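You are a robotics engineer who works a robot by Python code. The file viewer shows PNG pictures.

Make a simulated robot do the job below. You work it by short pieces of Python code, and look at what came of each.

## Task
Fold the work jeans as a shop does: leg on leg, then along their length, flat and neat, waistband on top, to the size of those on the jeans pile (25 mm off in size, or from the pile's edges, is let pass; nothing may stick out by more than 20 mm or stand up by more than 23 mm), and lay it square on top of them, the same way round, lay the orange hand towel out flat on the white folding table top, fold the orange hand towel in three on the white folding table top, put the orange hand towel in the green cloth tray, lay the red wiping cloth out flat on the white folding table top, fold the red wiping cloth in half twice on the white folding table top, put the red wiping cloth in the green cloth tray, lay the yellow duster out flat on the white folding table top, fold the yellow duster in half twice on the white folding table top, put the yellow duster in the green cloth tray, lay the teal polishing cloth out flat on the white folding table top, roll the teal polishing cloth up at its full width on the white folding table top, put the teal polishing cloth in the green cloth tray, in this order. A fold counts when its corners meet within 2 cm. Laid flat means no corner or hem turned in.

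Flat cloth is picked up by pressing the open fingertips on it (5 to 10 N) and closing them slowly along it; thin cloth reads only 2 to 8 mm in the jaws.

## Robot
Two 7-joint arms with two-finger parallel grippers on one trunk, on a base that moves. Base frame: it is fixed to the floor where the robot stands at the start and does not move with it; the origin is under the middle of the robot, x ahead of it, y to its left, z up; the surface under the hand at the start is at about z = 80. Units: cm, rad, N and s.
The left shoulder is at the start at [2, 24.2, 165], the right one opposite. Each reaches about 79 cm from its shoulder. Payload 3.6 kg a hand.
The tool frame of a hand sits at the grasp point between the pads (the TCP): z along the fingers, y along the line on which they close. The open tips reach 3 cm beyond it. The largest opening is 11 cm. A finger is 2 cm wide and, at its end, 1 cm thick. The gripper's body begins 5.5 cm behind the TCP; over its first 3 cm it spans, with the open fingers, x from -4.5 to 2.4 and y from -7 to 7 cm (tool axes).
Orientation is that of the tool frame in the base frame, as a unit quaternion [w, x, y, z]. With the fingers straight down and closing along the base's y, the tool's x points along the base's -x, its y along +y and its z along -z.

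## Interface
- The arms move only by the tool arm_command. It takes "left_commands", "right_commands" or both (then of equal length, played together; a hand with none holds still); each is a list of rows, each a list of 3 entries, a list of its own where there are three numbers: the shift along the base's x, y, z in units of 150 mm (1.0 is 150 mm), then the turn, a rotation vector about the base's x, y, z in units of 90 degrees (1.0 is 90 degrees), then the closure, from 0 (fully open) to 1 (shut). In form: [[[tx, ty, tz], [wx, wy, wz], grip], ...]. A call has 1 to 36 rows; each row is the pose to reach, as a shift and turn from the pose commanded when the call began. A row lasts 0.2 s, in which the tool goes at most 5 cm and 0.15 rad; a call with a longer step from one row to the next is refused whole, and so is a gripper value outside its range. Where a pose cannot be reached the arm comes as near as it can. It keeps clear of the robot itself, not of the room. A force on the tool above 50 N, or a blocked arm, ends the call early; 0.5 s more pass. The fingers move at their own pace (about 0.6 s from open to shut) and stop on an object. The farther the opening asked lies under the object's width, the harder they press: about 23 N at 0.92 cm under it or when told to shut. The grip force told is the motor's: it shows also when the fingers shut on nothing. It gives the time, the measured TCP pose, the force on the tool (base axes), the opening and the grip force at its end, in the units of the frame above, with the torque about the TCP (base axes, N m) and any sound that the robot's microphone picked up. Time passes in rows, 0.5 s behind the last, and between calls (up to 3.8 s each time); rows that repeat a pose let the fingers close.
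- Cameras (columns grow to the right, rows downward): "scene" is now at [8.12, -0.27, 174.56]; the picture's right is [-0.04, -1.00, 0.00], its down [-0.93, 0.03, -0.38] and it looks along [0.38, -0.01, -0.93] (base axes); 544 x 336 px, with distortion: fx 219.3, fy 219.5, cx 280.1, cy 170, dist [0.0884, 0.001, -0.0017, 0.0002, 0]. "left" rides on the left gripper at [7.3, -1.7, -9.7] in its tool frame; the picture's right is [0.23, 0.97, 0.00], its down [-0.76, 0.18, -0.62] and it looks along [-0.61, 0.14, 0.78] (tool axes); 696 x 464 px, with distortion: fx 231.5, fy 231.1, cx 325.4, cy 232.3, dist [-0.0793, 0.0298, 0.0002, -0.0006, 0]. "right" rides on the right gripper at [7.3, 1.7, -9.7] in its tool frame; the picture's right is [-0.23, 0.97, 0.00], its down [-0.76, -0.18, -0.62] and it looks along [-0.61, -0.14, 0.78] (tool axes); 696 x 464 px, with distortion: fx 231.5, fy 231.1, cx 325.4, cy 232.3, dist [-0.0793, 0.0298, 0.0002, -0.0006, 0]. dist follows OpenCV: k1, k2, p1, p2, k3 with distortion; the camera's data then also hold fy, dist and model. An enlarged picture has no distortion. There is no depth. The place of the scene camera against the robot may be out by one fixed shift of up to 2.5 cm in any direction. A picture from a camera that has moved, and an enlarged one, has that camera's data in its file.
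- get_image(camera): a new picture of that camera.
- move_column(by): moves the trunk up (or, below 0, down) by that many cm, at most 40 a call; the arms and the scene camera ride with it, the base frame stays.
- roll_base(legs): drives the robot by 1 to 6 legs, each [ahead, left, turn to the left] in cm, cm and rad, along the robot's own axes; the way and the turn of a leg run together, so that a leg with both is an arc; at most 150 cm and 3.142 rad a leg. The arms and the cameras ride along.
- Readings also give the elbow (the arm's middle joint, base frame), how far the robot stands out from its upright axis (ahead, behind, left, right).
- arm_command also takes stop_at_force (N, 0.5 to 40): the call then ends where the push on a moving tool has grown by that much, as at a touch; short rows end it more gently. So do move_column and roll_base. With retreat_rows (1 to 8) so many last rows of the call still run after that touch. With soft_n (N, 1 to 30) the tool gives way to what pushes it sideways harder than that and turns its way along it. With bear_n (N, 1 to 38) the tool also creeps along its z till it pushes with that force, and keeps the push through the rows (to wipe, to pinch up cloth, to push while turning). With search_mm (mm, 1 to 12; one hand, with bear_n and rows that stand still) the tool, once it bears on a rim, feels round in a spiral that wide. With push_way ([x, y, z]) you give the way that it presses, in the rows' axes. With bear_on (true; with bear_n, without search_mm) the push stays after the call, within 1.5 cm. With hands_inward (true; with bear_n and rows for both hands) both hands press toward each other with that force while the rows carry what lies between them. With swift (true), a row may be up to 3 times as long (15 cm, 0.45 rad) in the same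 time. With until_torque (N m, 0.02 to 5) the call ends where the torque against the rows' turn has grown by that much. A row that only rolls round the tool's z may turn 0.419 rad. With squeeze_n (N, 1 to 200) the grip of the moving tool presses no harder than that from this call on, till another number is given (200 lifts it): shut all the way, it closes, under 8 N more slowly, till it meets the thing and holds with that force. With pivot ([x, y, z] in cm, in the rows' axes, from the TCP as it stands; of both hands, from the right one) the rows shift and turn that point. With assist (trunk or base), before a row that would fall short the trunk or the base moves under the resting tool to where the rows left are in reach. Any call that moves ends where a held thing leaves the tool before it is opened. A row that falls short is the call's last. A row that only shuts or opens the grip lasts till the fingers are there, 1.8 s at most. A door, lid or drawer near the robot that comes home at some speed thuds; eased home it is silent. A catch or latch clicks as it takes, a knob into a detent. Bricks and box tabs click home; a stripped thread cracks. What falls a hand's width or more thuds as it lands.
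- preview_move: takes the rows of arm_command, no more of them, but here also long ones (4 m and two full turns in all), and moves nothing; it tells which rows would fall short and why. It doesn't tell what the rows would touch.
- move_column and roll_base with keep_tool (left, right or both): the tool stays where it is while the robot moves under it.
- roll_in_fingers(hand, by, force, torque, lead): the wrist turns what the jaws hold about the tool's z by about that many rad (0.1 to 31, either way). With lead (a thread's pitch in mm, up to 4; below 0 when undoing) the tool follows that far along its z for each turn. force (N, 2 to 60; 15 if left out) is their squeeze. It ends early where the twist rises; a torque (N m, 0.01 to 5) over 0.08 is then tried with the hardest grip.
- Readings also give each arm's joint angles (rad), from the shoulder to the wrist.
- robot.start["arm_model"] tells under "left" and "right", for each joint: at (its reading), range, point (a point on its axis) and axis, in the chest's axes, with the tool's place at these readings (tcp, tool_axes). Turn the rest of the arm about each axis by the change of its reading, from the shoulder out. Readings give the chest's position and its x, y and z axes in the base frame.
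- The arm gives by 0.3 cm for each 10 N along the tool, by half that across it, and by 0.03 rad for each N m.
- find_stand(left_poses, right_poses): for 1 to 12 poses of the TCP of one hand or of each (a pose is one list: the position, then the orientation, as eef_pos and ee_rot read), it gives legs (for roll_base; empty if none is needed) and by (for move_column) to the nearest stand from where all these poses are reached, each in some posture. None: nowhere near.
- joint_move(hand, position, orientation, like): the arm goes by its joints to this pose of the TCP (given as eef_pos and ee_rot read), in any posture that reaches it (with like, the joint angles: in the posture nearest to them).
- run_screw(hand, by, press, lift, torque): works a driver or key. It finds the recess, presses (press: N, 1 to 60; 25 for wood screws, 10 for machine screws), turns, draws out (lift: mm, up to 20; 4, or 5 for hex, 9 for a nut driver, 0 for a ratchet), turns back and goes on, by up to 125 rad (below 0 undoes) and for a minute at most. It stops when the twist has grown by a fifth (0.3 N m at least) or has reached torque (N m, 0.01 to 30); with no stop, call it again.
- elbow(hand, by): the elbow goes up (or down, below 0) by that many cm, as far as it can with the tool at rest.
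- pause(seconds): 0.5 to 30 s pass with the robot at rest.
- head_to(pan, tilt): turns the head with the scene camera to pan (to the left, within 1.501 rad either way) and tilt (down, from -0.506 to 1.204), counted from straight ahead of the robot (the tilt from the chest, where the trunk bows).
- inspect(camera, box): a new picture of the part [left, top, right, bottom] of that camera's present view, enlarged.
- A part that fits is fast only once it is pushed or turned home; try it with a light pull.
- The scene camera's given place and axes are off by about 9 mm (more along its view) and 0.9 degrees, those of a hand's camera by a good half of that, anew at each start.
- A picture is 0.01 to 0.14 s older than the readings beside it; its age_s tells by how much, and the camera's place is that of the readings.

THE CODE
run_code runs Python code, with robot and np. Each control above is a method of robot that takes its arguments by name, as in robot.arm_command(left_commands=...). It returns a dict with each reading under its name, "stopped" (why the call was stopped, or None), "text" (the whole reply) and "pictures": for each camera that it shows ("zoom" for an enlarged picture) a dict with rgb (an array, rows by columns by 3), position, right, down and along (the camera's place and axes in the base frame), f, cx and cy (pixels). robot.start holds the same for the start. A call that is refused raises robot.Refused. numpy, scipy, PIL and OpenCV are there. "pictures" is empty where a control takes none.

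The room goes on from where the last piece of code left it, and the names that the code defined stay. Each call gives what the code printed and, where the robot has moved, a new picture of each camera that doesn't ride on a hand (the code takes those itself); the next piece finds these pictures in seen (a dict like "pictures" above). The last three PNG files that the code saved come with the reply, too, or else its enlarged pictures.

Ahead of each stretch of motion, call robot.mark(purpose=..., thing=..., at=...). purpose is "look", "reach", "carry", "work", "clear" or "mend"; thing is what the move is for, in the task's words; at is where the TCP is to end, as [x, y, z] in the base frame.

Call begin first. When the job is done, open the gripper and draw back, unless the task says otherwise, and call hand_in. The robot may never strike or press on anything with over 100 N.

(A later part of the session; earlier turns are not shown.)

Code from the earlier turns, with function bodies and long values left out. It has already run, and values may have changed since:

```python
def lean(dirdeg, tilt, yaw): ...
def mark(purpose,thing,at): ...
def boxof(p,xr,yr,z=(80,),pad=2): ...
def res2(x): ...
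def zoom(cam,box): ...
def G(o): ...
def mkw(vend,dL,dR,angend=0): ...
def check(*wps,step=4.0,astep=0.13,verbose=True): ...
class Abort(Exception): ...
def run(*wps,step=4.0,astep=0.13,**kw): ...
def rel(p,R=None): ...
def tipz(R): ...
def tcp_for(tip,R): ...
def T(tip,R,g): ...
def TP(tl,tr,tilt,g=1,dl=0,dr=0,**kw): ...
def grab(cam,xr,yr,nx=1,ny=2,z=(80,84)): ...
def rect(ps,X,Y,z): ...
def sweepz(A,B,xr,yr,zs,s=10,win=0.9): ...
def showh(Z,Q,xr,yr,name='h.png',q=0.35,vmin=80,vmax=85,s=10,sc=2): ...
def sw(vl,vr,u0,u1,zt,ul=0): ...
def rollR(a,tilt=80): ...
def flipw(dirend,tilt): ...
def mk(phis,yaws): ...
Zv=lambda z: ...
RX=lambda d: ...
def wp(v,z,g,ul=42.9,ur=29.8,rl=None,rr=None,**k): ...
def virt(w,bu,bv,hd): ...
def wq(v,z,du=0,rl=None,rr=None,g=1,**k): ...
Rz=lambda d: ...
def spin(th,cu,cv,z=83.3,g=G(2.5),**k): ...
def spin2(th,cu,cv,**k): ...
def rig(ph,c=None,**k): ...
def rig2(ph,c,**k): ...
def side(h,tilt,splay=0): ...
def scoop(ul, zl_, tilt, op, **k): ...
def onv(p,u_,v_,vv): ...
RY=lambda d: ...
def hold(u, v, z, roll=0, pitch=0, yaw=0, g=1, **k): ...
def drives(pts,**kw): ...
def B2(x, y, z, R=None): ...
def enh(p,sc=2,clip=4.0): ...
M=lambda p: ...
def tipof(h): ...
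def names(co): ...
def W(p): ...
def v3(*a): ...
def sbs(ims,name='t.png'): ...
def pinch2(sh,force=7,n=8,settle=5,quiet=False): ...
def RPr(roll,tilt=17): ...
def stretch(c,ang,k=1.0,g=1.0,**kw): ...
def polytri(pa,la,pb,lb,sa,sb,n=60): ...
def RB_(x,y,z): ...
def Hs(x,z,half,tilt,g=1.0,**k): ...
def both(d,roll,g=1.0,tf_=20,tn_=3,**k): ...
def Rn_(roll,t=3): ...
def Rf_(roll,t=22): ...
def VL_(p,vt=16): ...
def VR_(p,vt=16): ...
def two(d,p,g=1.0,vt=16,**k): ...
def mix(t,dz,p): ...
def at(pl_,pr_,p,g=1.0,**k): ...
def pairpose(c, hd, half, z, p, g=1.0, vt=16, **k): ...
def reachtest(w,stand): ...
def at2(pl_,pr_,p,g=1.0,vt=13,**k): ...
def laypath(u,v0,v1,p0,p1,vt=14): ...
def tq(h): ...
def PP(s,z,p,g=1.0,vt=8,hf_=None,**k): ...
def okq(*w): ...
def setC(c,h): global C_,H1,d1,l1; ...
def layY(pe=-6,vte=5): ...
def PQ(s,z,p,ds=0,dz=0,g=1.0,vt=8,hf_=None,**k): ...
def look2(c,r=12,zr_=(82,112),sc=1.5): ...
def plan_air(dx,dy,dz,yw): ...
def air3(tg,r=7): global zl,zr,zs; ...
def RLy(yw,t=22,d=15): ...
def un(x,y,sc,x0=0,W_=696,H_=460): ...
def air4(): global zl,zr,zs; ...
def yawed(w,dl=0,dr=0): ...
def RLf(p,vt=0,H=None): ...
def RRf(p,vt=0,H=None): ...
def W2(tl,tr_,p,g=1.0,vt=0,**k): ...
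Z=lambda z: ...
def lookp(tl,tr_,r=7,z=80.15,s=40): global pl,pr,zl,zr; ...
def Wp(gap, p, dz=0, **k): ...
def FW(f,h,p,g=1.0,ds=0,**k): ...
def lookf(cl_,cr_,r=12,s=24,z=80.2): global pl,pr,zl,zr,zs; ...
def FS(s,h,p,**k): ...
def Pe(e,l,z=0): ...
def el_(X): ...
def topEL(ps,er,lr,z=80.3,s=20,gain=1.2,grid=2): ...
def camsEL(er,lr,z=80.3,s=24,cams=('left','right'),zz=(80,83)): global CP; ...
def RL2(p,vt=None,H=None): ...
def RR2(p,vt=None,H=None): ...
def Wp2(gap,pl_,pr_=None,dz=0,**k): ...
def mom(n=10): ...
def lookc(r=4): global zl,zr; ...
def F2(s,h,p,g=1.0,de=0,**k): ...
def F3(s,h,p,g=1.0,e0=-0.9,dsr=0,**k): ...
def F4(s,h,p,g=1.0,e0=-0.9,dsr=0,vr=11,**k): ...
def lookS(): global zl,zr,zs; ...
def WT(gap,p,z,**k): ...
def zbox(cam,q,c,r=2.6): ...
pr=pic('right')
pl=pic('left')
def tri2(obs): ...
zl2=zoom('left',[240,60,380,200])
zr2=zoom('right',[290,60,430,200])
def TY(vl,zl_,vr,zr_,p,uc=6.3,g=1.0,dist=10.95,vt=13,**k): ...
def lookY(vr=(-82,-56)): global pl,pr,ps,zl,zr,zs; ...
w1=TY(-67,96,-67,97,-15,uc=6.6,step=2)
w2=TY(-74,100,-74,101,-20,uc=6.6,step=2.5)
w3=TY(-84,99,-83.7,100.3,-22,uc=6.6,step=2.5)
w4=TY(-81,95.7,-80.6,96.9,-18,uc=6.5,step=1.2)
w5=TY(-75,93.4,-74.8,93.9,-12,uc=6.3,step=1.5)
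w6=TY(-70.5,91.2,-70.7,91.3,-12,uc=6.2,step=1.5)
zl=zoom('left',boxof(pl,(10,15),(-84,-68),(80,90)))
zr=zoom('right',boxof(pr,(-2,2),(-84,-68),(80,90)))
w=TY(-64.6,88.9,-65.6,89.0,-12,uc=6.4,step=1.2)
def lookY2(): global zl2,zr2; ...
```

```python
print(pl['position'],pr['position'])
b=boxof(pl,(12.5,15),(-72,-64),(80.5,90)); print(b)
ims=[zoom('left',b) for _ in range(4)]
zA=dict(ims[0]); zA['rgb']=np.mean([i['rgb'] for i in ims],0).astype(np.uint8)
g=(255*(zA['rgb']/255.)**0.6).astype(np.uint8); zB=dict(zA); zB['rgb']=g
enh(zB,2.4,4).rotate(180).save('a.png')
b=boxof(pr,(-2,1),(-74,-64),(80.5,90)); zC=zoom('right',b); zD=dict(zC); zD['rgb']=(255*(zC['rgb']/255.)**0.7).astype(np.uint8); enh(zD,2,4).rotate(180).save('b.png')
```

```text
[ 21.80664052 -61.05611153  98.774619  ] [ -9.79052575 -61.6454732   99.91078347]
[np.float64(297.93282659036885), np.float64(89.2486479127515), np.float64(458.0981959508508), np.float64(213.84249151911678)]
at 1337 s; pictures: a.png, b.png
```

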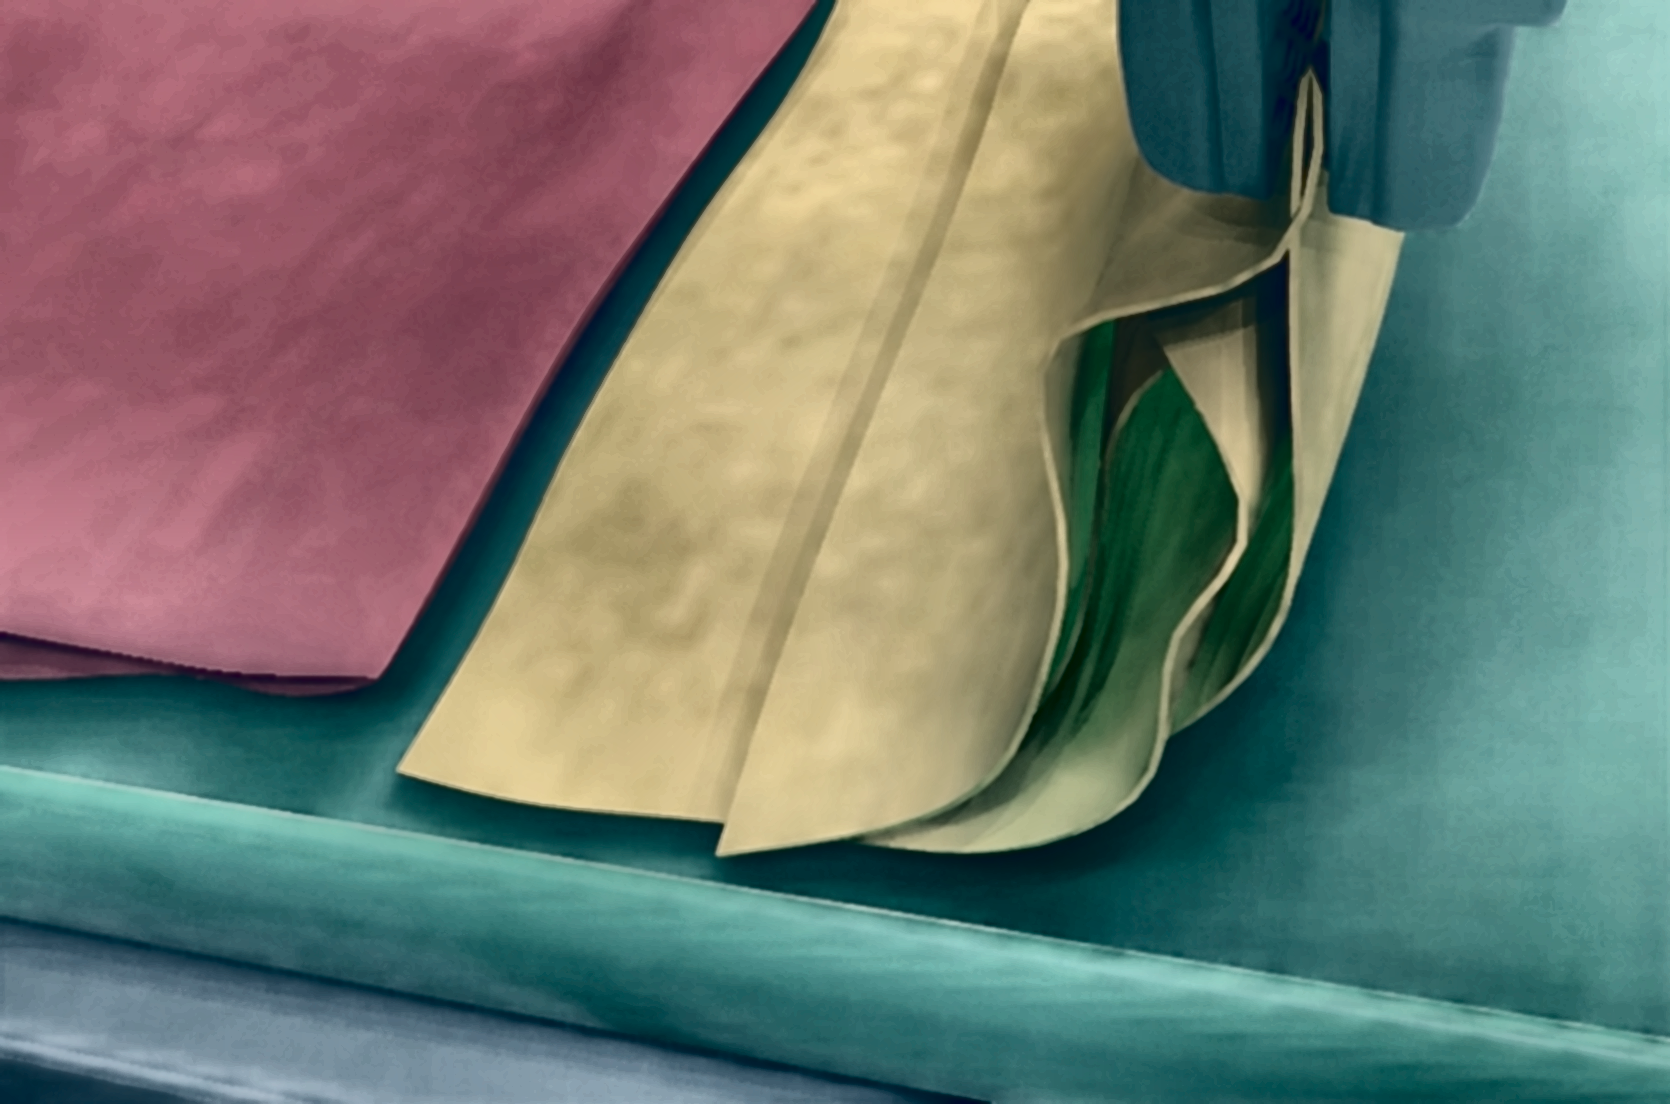

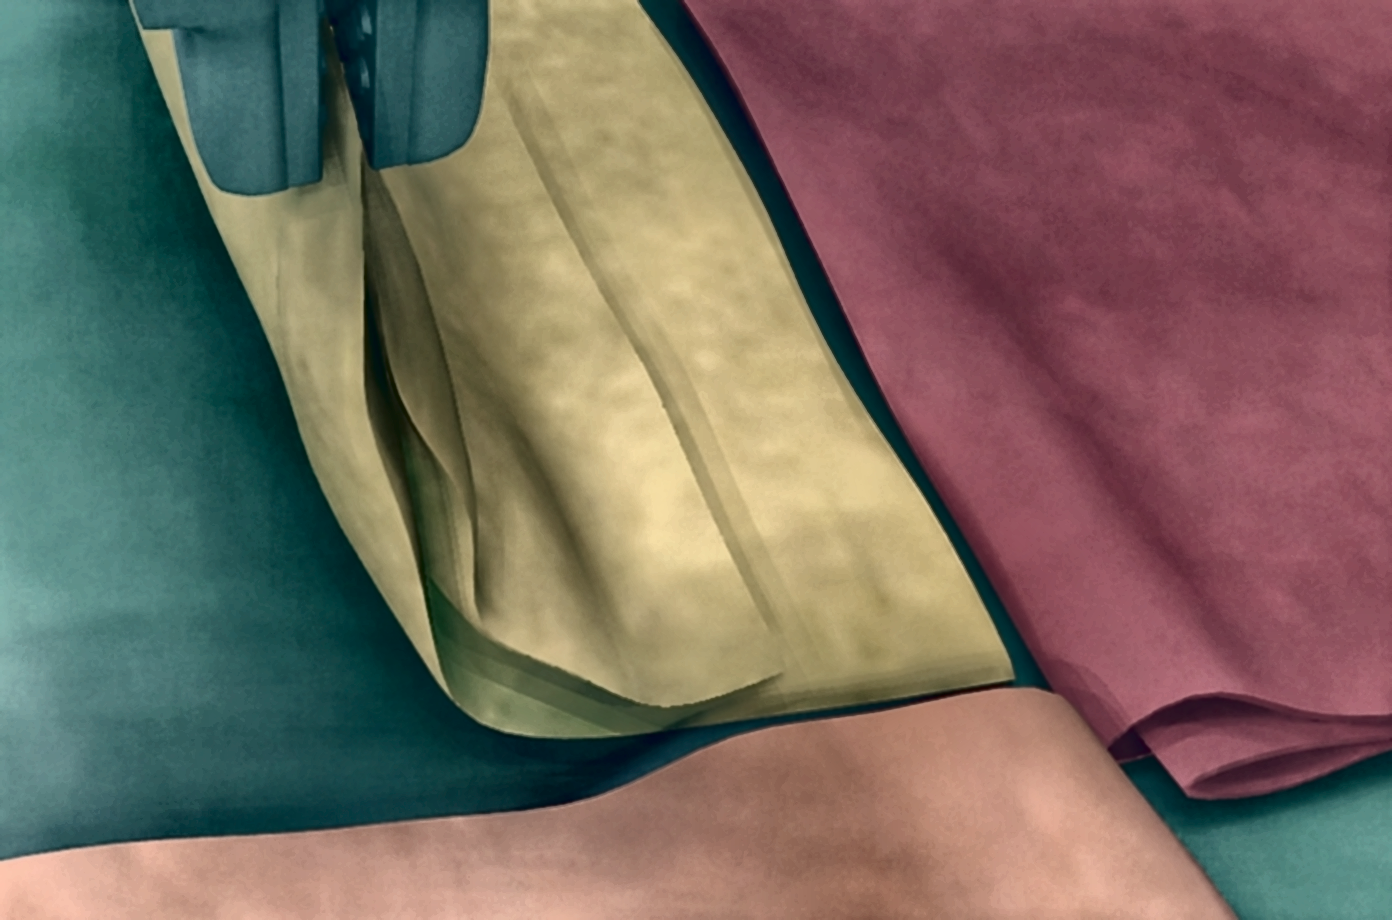

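```python
w1=TY(-69,93.0,-69.5,93.6,-14,uc=6.4,step=1.5); w2=TY(-75.3,95.0,-75.3,95.9,-14,uc=6.4,step=1.5)
w3=TY(-75.0,94.4,-75.0,95.3,-12,uc=6.4,n=2); w4=TY(-71.3,93.0,-71.6,93.6,-10,uc=6.4,step=1.0); w5=TY(-68.8,90.5,-69.0,91.0,-10,uc=6.4,step=1.0)
mark('mend','yellow duster',w5['left'][0])
run(w1,w2,w3,w4,w5)
lookY2()
```

```text
> stops so far: 1
left p [ 12.5 -68.4  93.4] z [-0.23 -0.17 -0.96] y [-0.   -0.99  0.17] F [0.4 0.4 1.1] open 0.27 gf 5.9 q [ 1.22  0.62 -1.4   1.49 -2.24  1.4   1.81] elb [ 33. -41. 116.]
right p [  0.1 -68.4  93.9] z [ 0.23 -0.17 -0.96] y [ 0.    0.99 -0.17] F [-0.5 -0.2 -1.1] open 0.31 gf 23.1 q [ 1.31  0.18 -1.57  1.39 -2.44  1.43  2.59] elb [-32. -58. 116.]
base [-11.9 -19.3] -1.391 chest [-11.4 -22.3 127. ] stands [58.0, 32.1, 47.0, 32.7] t 1341.4 stopped None
at 1342 s; pictures: scene, a.png, b.png
```

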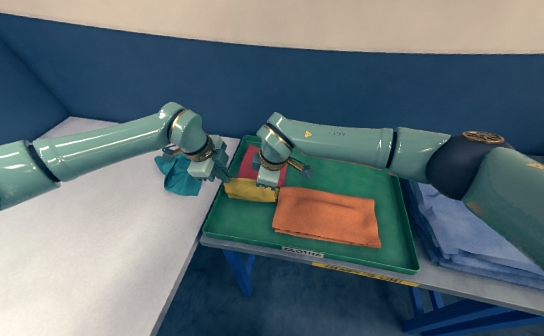

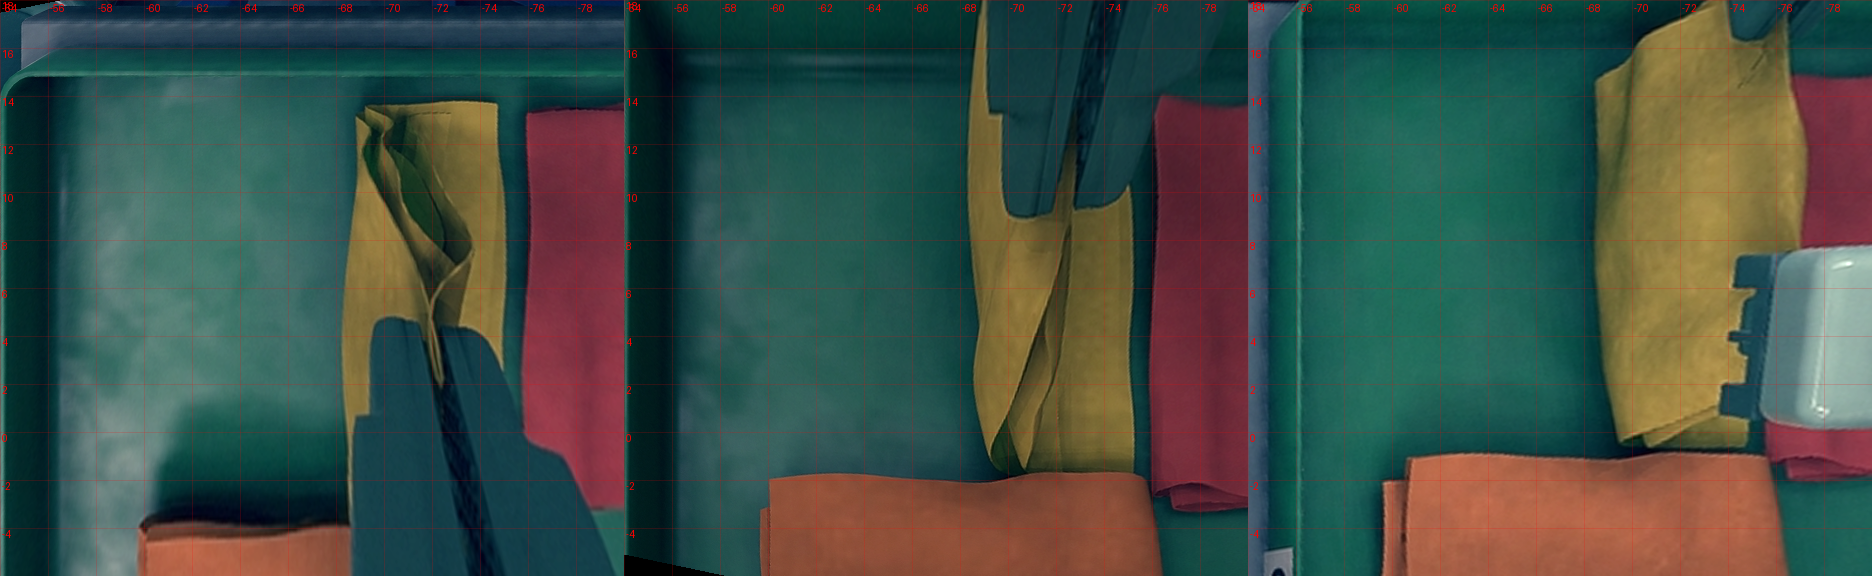

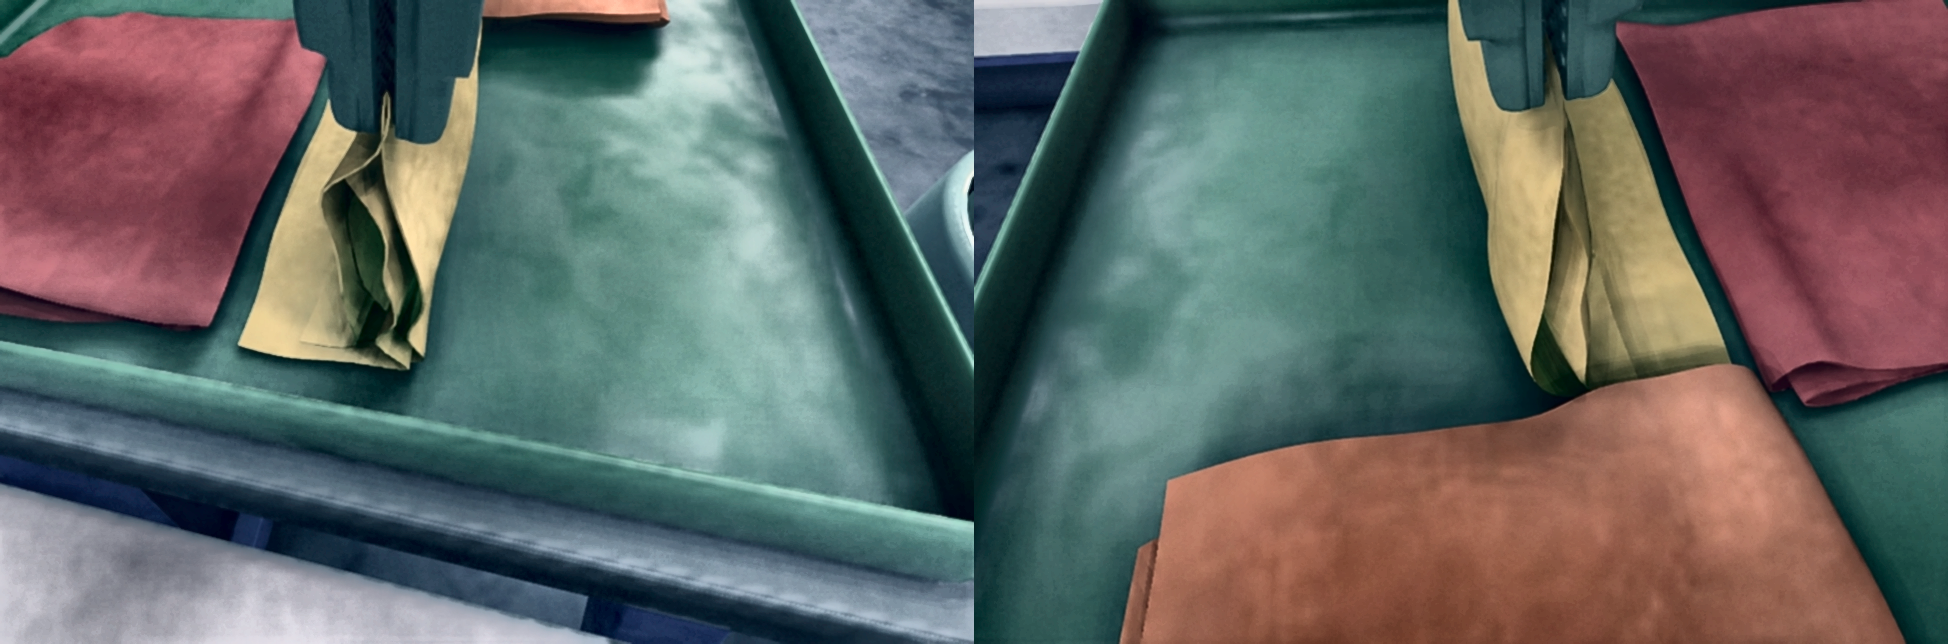

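```python
w1=TY(-71.5,93.6,-71.8,94.5,-12,uc=6.6,step=1.5); w2=TY(-74.6,94.0,-74.8,94.8,-14,uc=6.6,step=1.2)
w3=TY(-74.0,93.0,-74.2,93.7,-14,uc=6.6,n=2); w4=TY(-71.4,90.4,-71.6,91.0,-14,uc=6.6,step=1.0); w5=TY(-68.2,87.3,-68.2,87.6,-16,uc=6.6,step=1.2)
mark('mend','yellow duster',w5['left'][0])
run(w1,w2,w3,w4,w5)
lookY2()
```

```text
> stops so far: 1
left p [ 12.8 -67.2  90.1] z [-0.22 -0.27 -0.94] y [ 0.   -0.96  0.28] F [-0.5  0.4  1.1] open 0.27 gf 6.3 q [ 1.12  0.66 -1.4   1.57 -2.34  1.23  1.93] elb [ 34. -39. 114.]
right p [  0.5 -67.2  90.5] z [ 0.23 -0.27 -0.94] y [ 0.    0.96 -0.27] F [-0.  -0.9  0.3] open 0.31 gf 22.8 q [ 1.24  0.16 -1.62  1.42 -2.62  1.36  2.71] elb [-32. -57. 114.]
base [-11.9 -19.3] -1.391 chest [-11.4 -22.3 127.3] stands [56.3, 32.1, 48.2, 32.4] t 1345.6 stopped None
at 1346 s; pictures: scene, a.png, b.png
```

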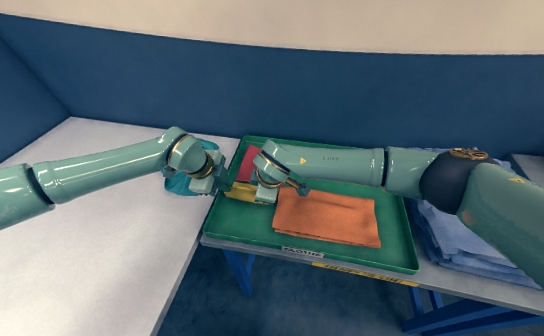

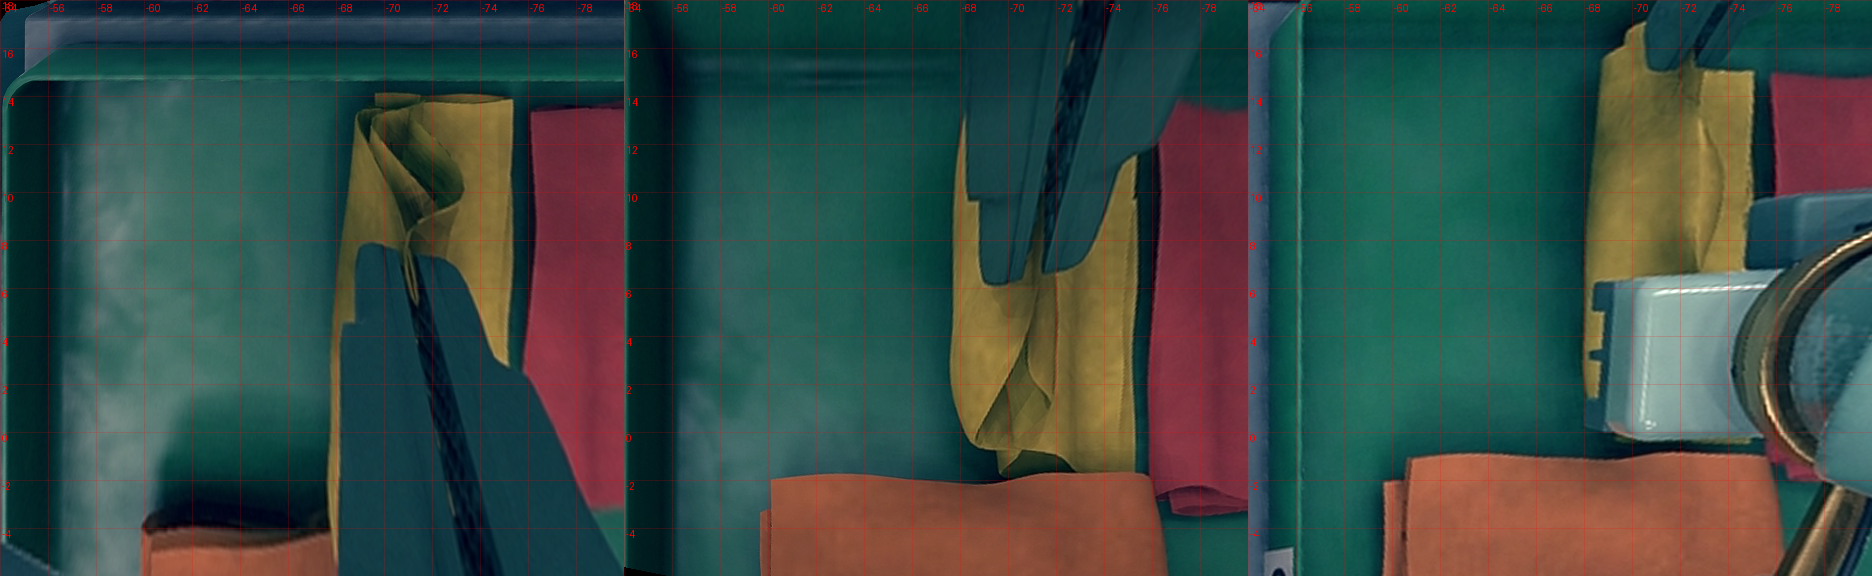

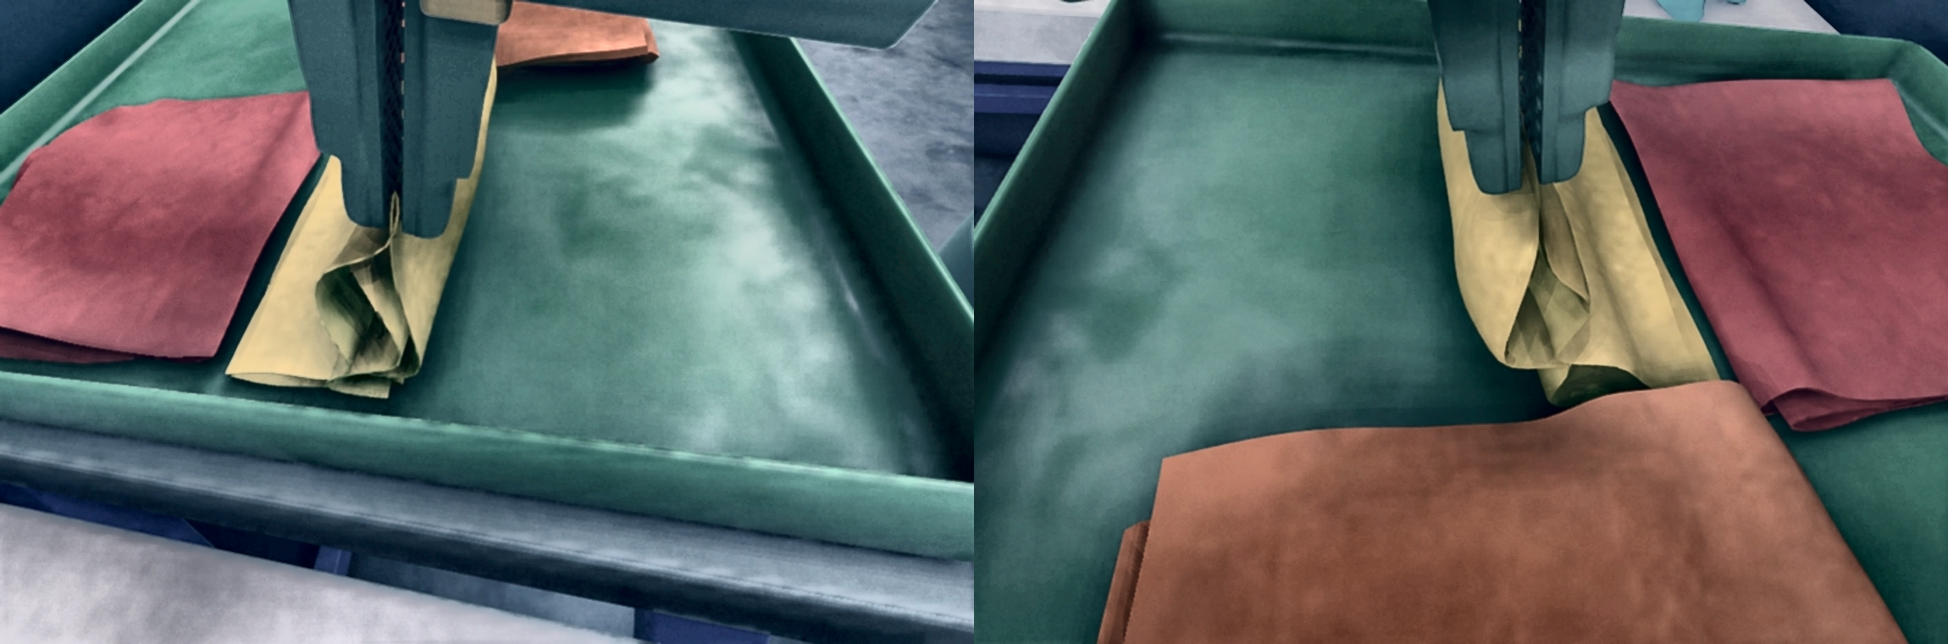

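```python
w=TY(-65.0,87.0,-64.8,87.3,-16,uc=6.6,step=0.8)
mark('carry','yellow duster',v3(12.8,-62,85))
run(w)
lookY2()
zl2=zoom('left',boxof(pl,(12.5,15),(-76,-62),(80.5,87))); zr2=zoom('right',boxof(pr,(-2,1),(-76,-62),(80.5,87)))
sbs([enh(zl2,1.4,4).rotate(180),enh(zr2,1.4,3).rotate(180)],'b.png')
```

```text
> stops so far: 1
left p [ 12.7 -64.3  89.9] z [-0.22 -0.27 -0.94] y [-0.   -0.96  0.27] F [-0.1 -0.3 -0.2] open 0.27 gf 6.0 q [ 1.09  0.73 -1.41  1.7  -2.4   1.24  2.  ] elb [ 35. -38. 113.]
right p [  0.6 -64.   90. ] z [ 0.23 -0.27 -0.93] y [ 0.    0.96 -0.28] F [ 0.1 -0.4  0.1] open 0.31 gf 23.0 q [ 1.24  0.18 -1.67  1.54 -2.69  1.4   2.83] elb [-32. -57. 114.]
base [-11.9 -19.3] -1.391 chest [-11.4 -22.2 127. ] stands [53.4, 32.1, 49.8, 32.6] t 1347.3 stopped None
at 1347 s; pictures: scene, a.png, b.png
```

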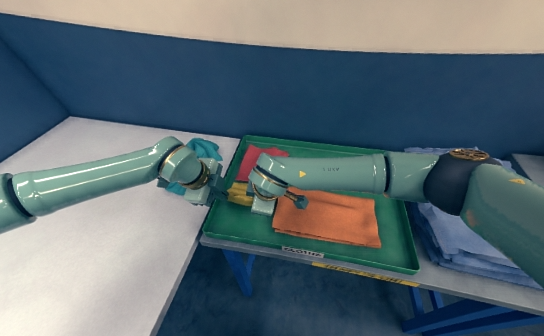

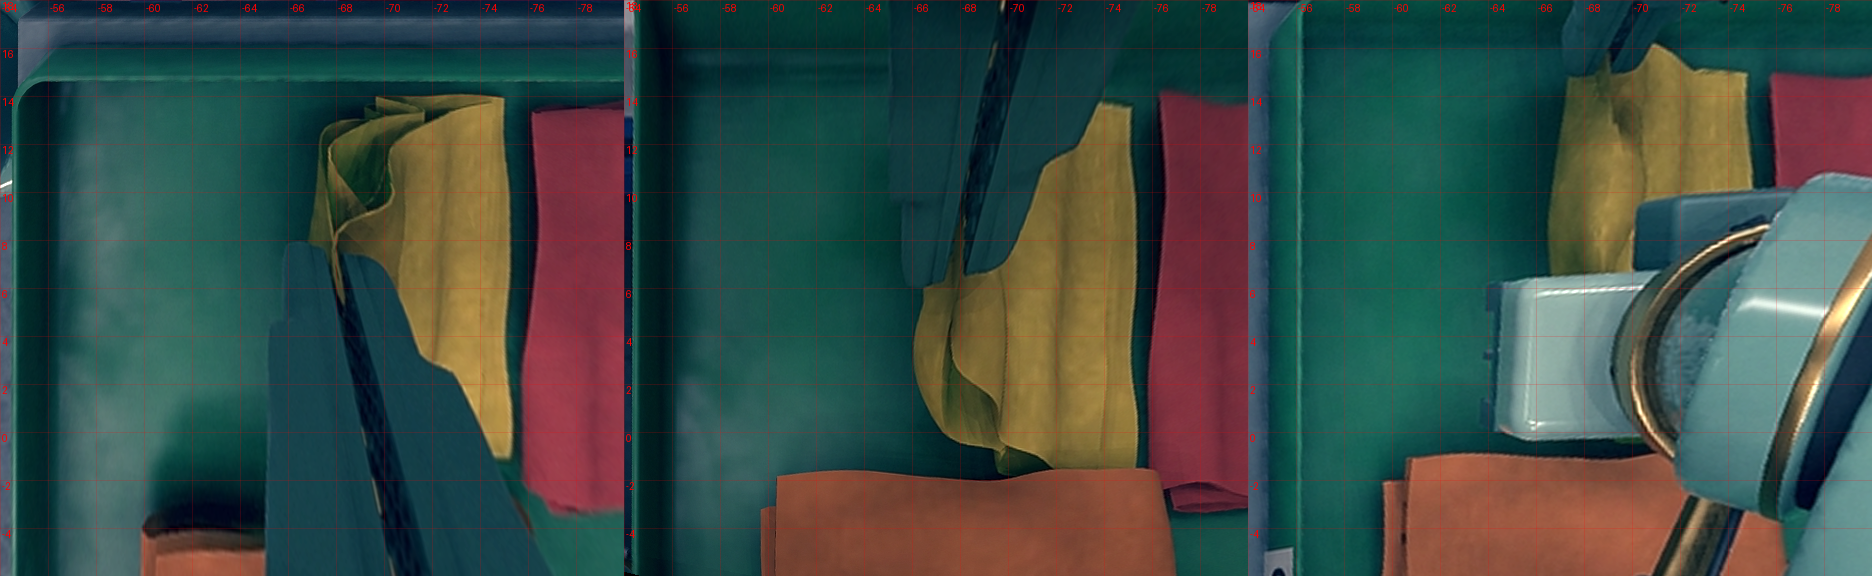

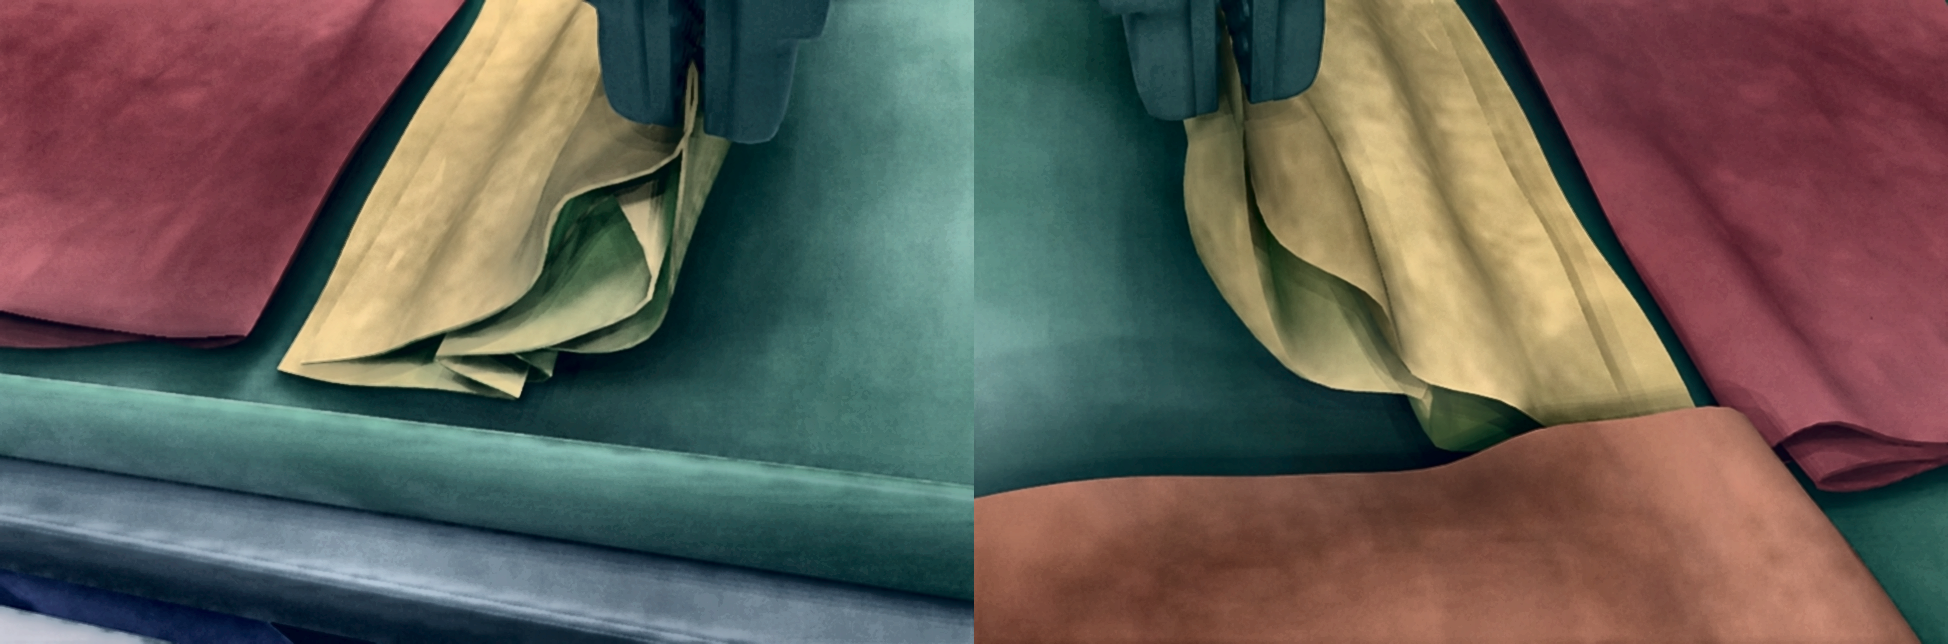

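```python
w=TY(-68.0,91.5,-67.8,92.0,-14,uc=6.6,step=1.0)
mark('mend','yellow duster',w['left'][0])
run(w)
def lookY3(zt=90):
    global zl2,zr2
    lookY((-80,-54))
    zl2=zoom('left',boxof(pl,(12.5,15),(-76,-60),(80.5,zt))); zr2=zoom('right',boxof(pr,(-2,1),(-76,-60),(80.5,zt)))
    sbs([enh(zl2,1.4,4).rotate(180),enh(zr2,1.4,3).rotate(180)],'b.png')
lookY3()
```

```text
> stops so far: 1
left p [ 12.7 -67.2  94.4] z [-0.23 -0.24 -0.94] y [ 0.   -0.97  0.25] F [-0.7 -0.8 -0.7] open 0.27 gf 5.6 q [ 1.2   0.69 -1.38  1.63 -2.3   1.35  1.9 ] elb [ 34. -39. 116.]
right p [  0.2 -67.2  94.8] z [ 0.22 -0.24 -0.95] y [-0.01  0.97 -0.24] F [-0.3  0.3  0.4] open 0.31 gf 23.1 q [ 1.33  0.19 -1.6   1.5  -2.54  1.46  2.68] elb [-32. -58. 117.]
base [-11.9 -19.3] -1.391 chest [-11.4 -22.2 127. ] stands [56.5, 32.1, 48.8, 33.0] t 1348.9 stopped None
at 1349 s; pictures: scene, a.png, b.png
```

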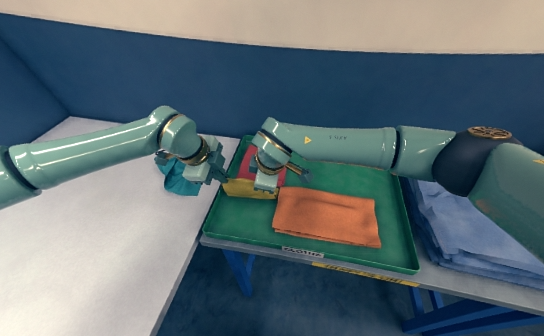

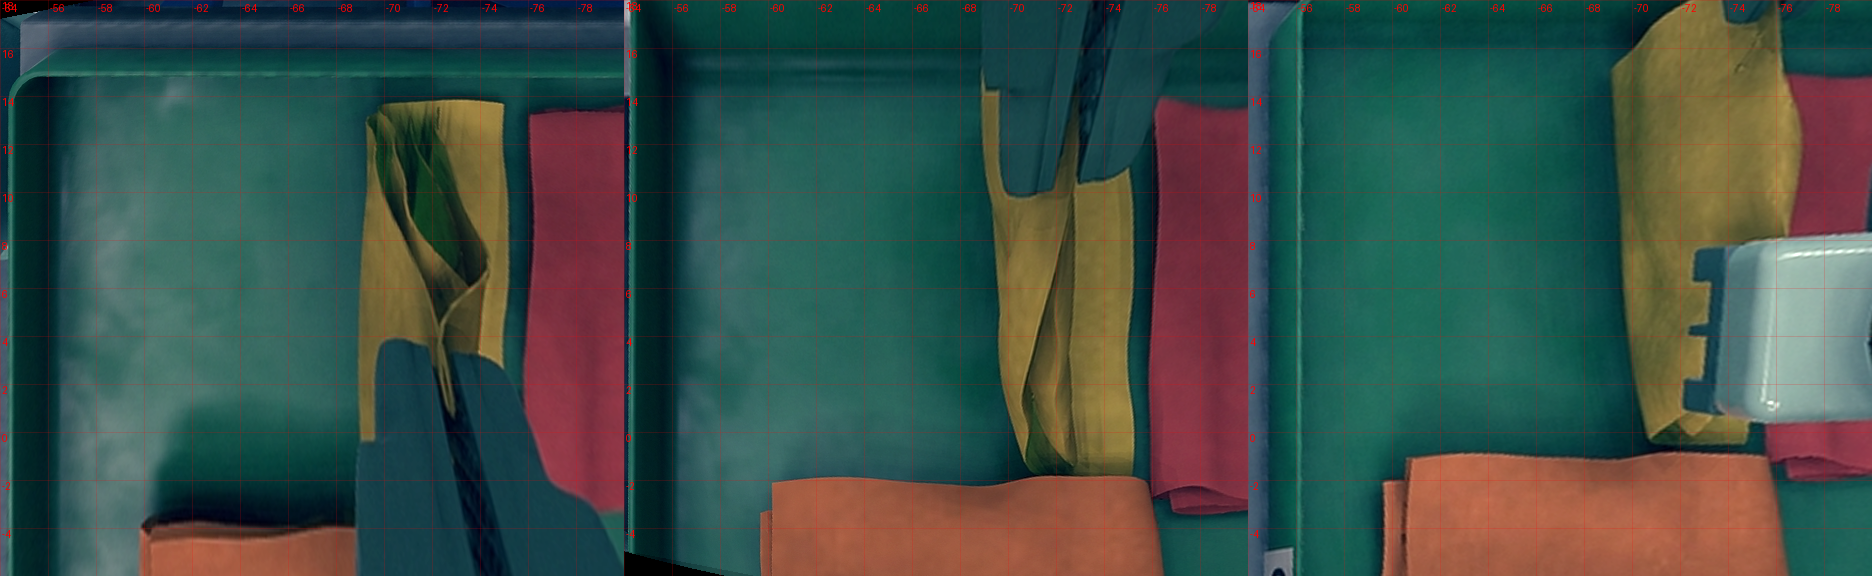

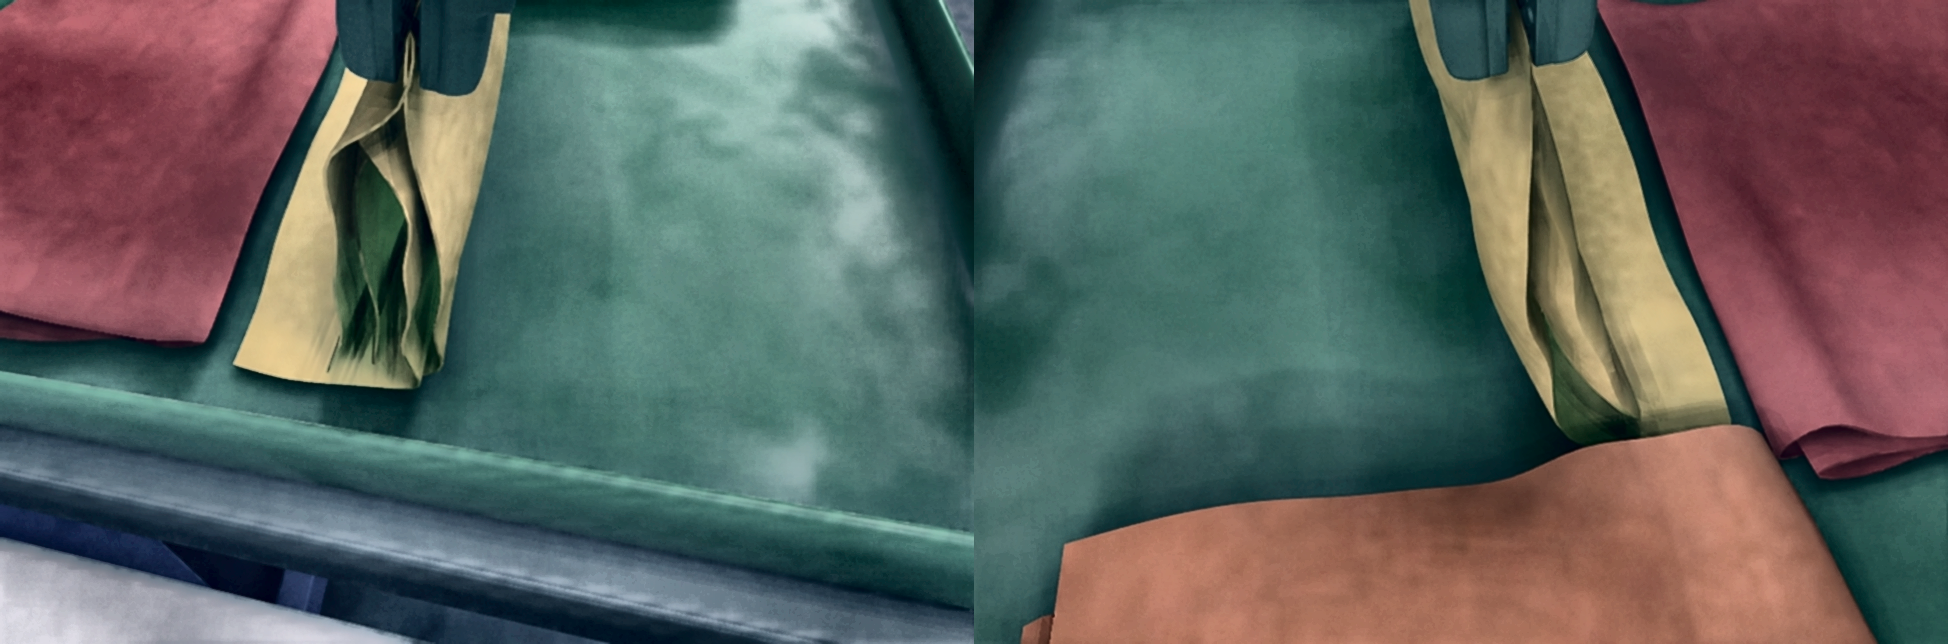

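```python
w1=TY(-69.3,91.2,-69.1,91.6,-14,uc=6.6,step=0.8); w2=TY(-68.3,89.6,-68.2,90.0,-12,uc=6.6,step=0.9); w3=TY(-63.0,85.2,-63.0,85.4,-4,uc=6.6,step=1.2); w4=TY(-62.6,82.7,-62.6,82.8,0,uc=6.6,step=0.9)
print(check(w1,w2,w3,w4))
mark('carry','yellow duster',w4['left'][0])
run(w1,w2,w3,w4)
lookY3(85)
```

```text
True
  > stops so far: 1
left p [ 12.7 -62.6  85.6] z [-0.23 -0.   -0.97] y [ 0. -1. -0.] F [-0.7 -0.4  0.4] open 0.27 gf 6.4 q [ 1.09  0.62 -1.45  1.46 -2.21  1.39  1.8 ] elb [ 33. -39. 113.]
right p [  0.4 -62.8  85.8] z [ 0.22  0.   -0.97] y [-0.  1.  0.] F [ 0.3 -0.3 -0.4] open 0.31 gf 23.3 q [ 1.13  0.13 -1.57  1.3  -2.4   1.36  2.57] elb [-31. -55. 111.]
base [-11.9 -19.3] -1.391 chest [-11.4 -22.2 127. ] stands [53.5, 32.1, 46.9, 31.5] t 1352.6 stopped None
at 1353 s; pictures: scene, a.png, b.png
```

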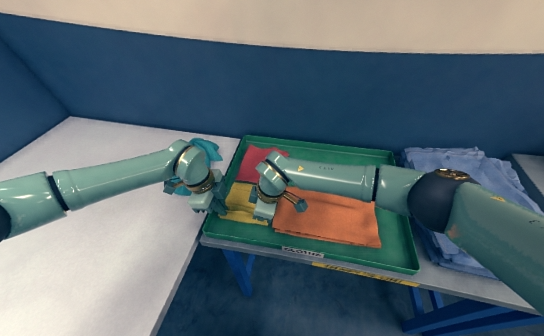

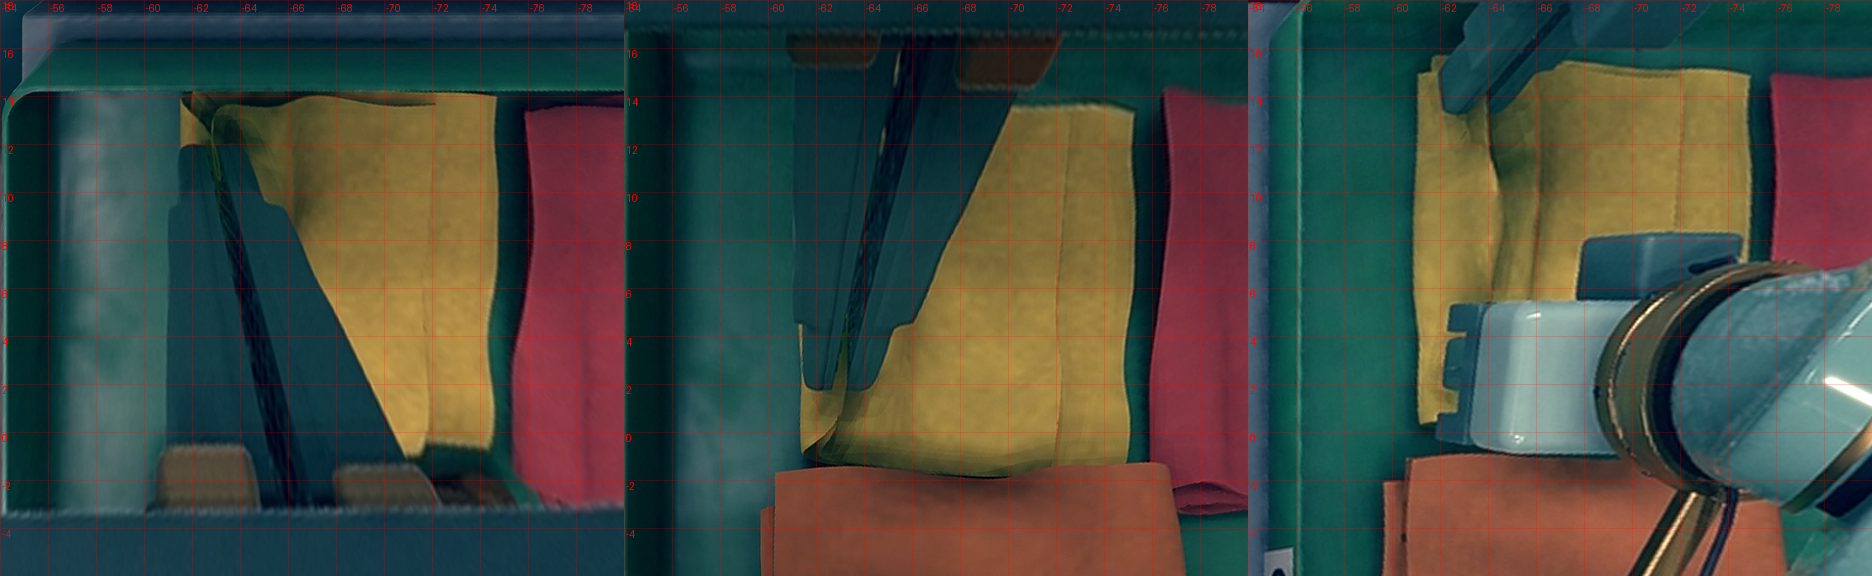

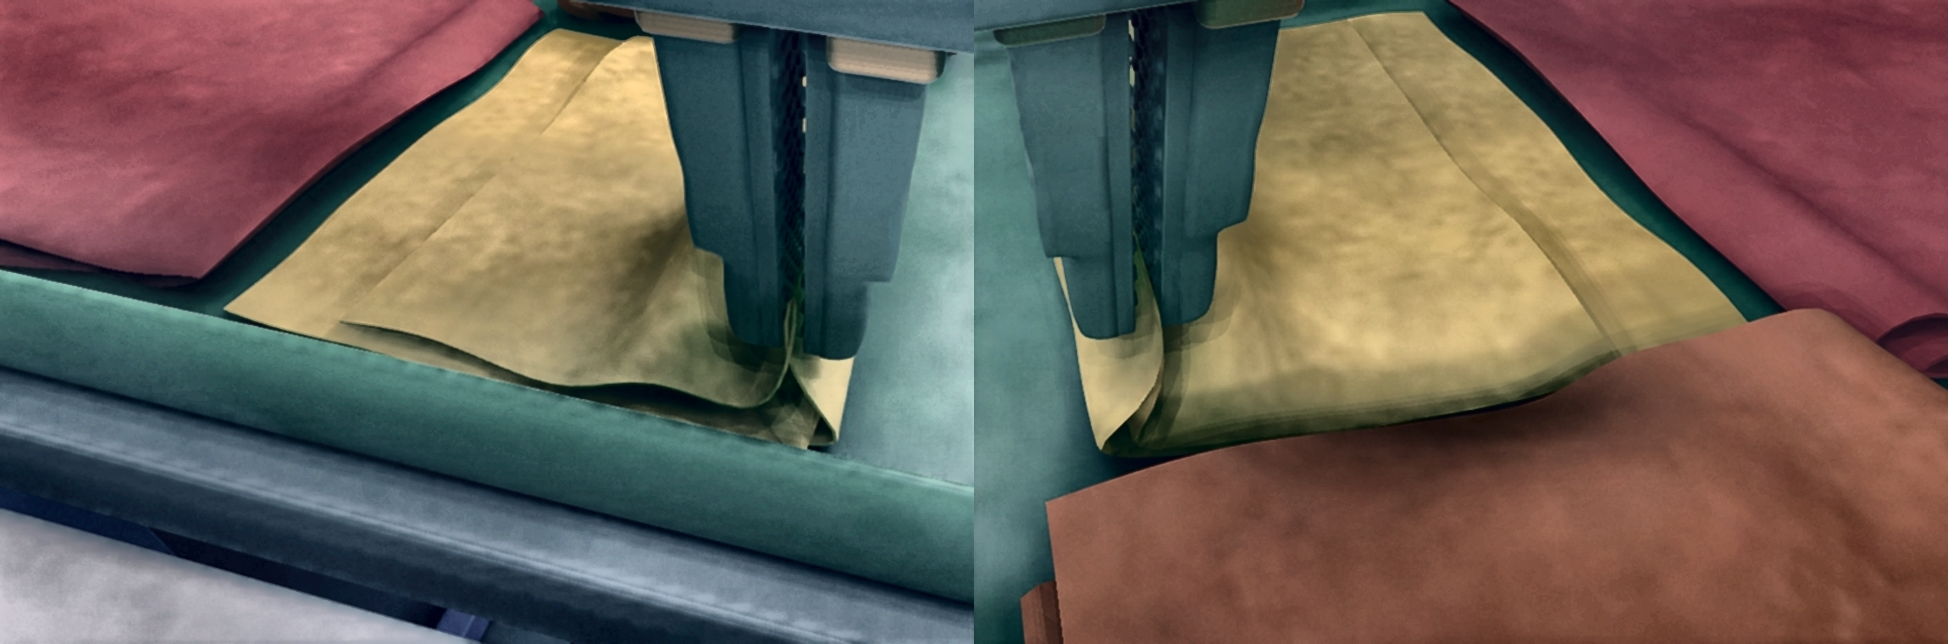

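```python
def SP(vr_,z,o,p,uL=12.05,uR=1.1,oR=None,**k):
    Rh=Rz(-90); w=dict(k)
    for h,u,R,oo in(('left',uL,Rh*RY(p)*lean(-90,13,270),o),('right',uR,Rh*RY(p)*lean(90,13,90),oR or o)):
        y=R.apply([0,1,0]); y=y if y[1]<0 else -y
        w[h]=T(v3(u,vr_,z)+(max(oo,0.3)/2+0.5)*y,R,G(oo))
    return w
w1=SP(-62.2,81.5,0,-10,step=0.6); w2=SP(-62.2,81.45,6.5,-10,n=8)
print(check(w1,w2))
mark('work','yellow duster',w2['left'][0])
run(w1,w2)
lookY3(85)
```

```text
True
  > stops so far: 1
left p [ 12.8 -65.4  85. ] z [-0.22 -0.16 -0.96] y [-0.   -0.99  0.17] F [ 0.   0.4 -0.1] open 6.5 gf 0.1 q [ 1.06  0.61 -1.44  1.45 -2.29  1.22  1.87] elb [ 32. -39. 112.]
right p [  0.6 -65.1  85. ] z [ 0.23 -0.17 -0.96] y [ 0.    0.99 -0.17] F [0.1 1.2 0.2] open 6.45 gf 0.1 q [ 1.14  0.12 -1.63  1.3  -2.54  1.27  2.68] elb [-31. -55. 111.]
base [-11.9 -19.3] -1.391 chest [-11.4 -22.3 127.1] stands [55.2, 32.1, 46.8, 31.4] t 1355.2 stopped None
at 1355 s; pictures: scene, a.png, b.png
```

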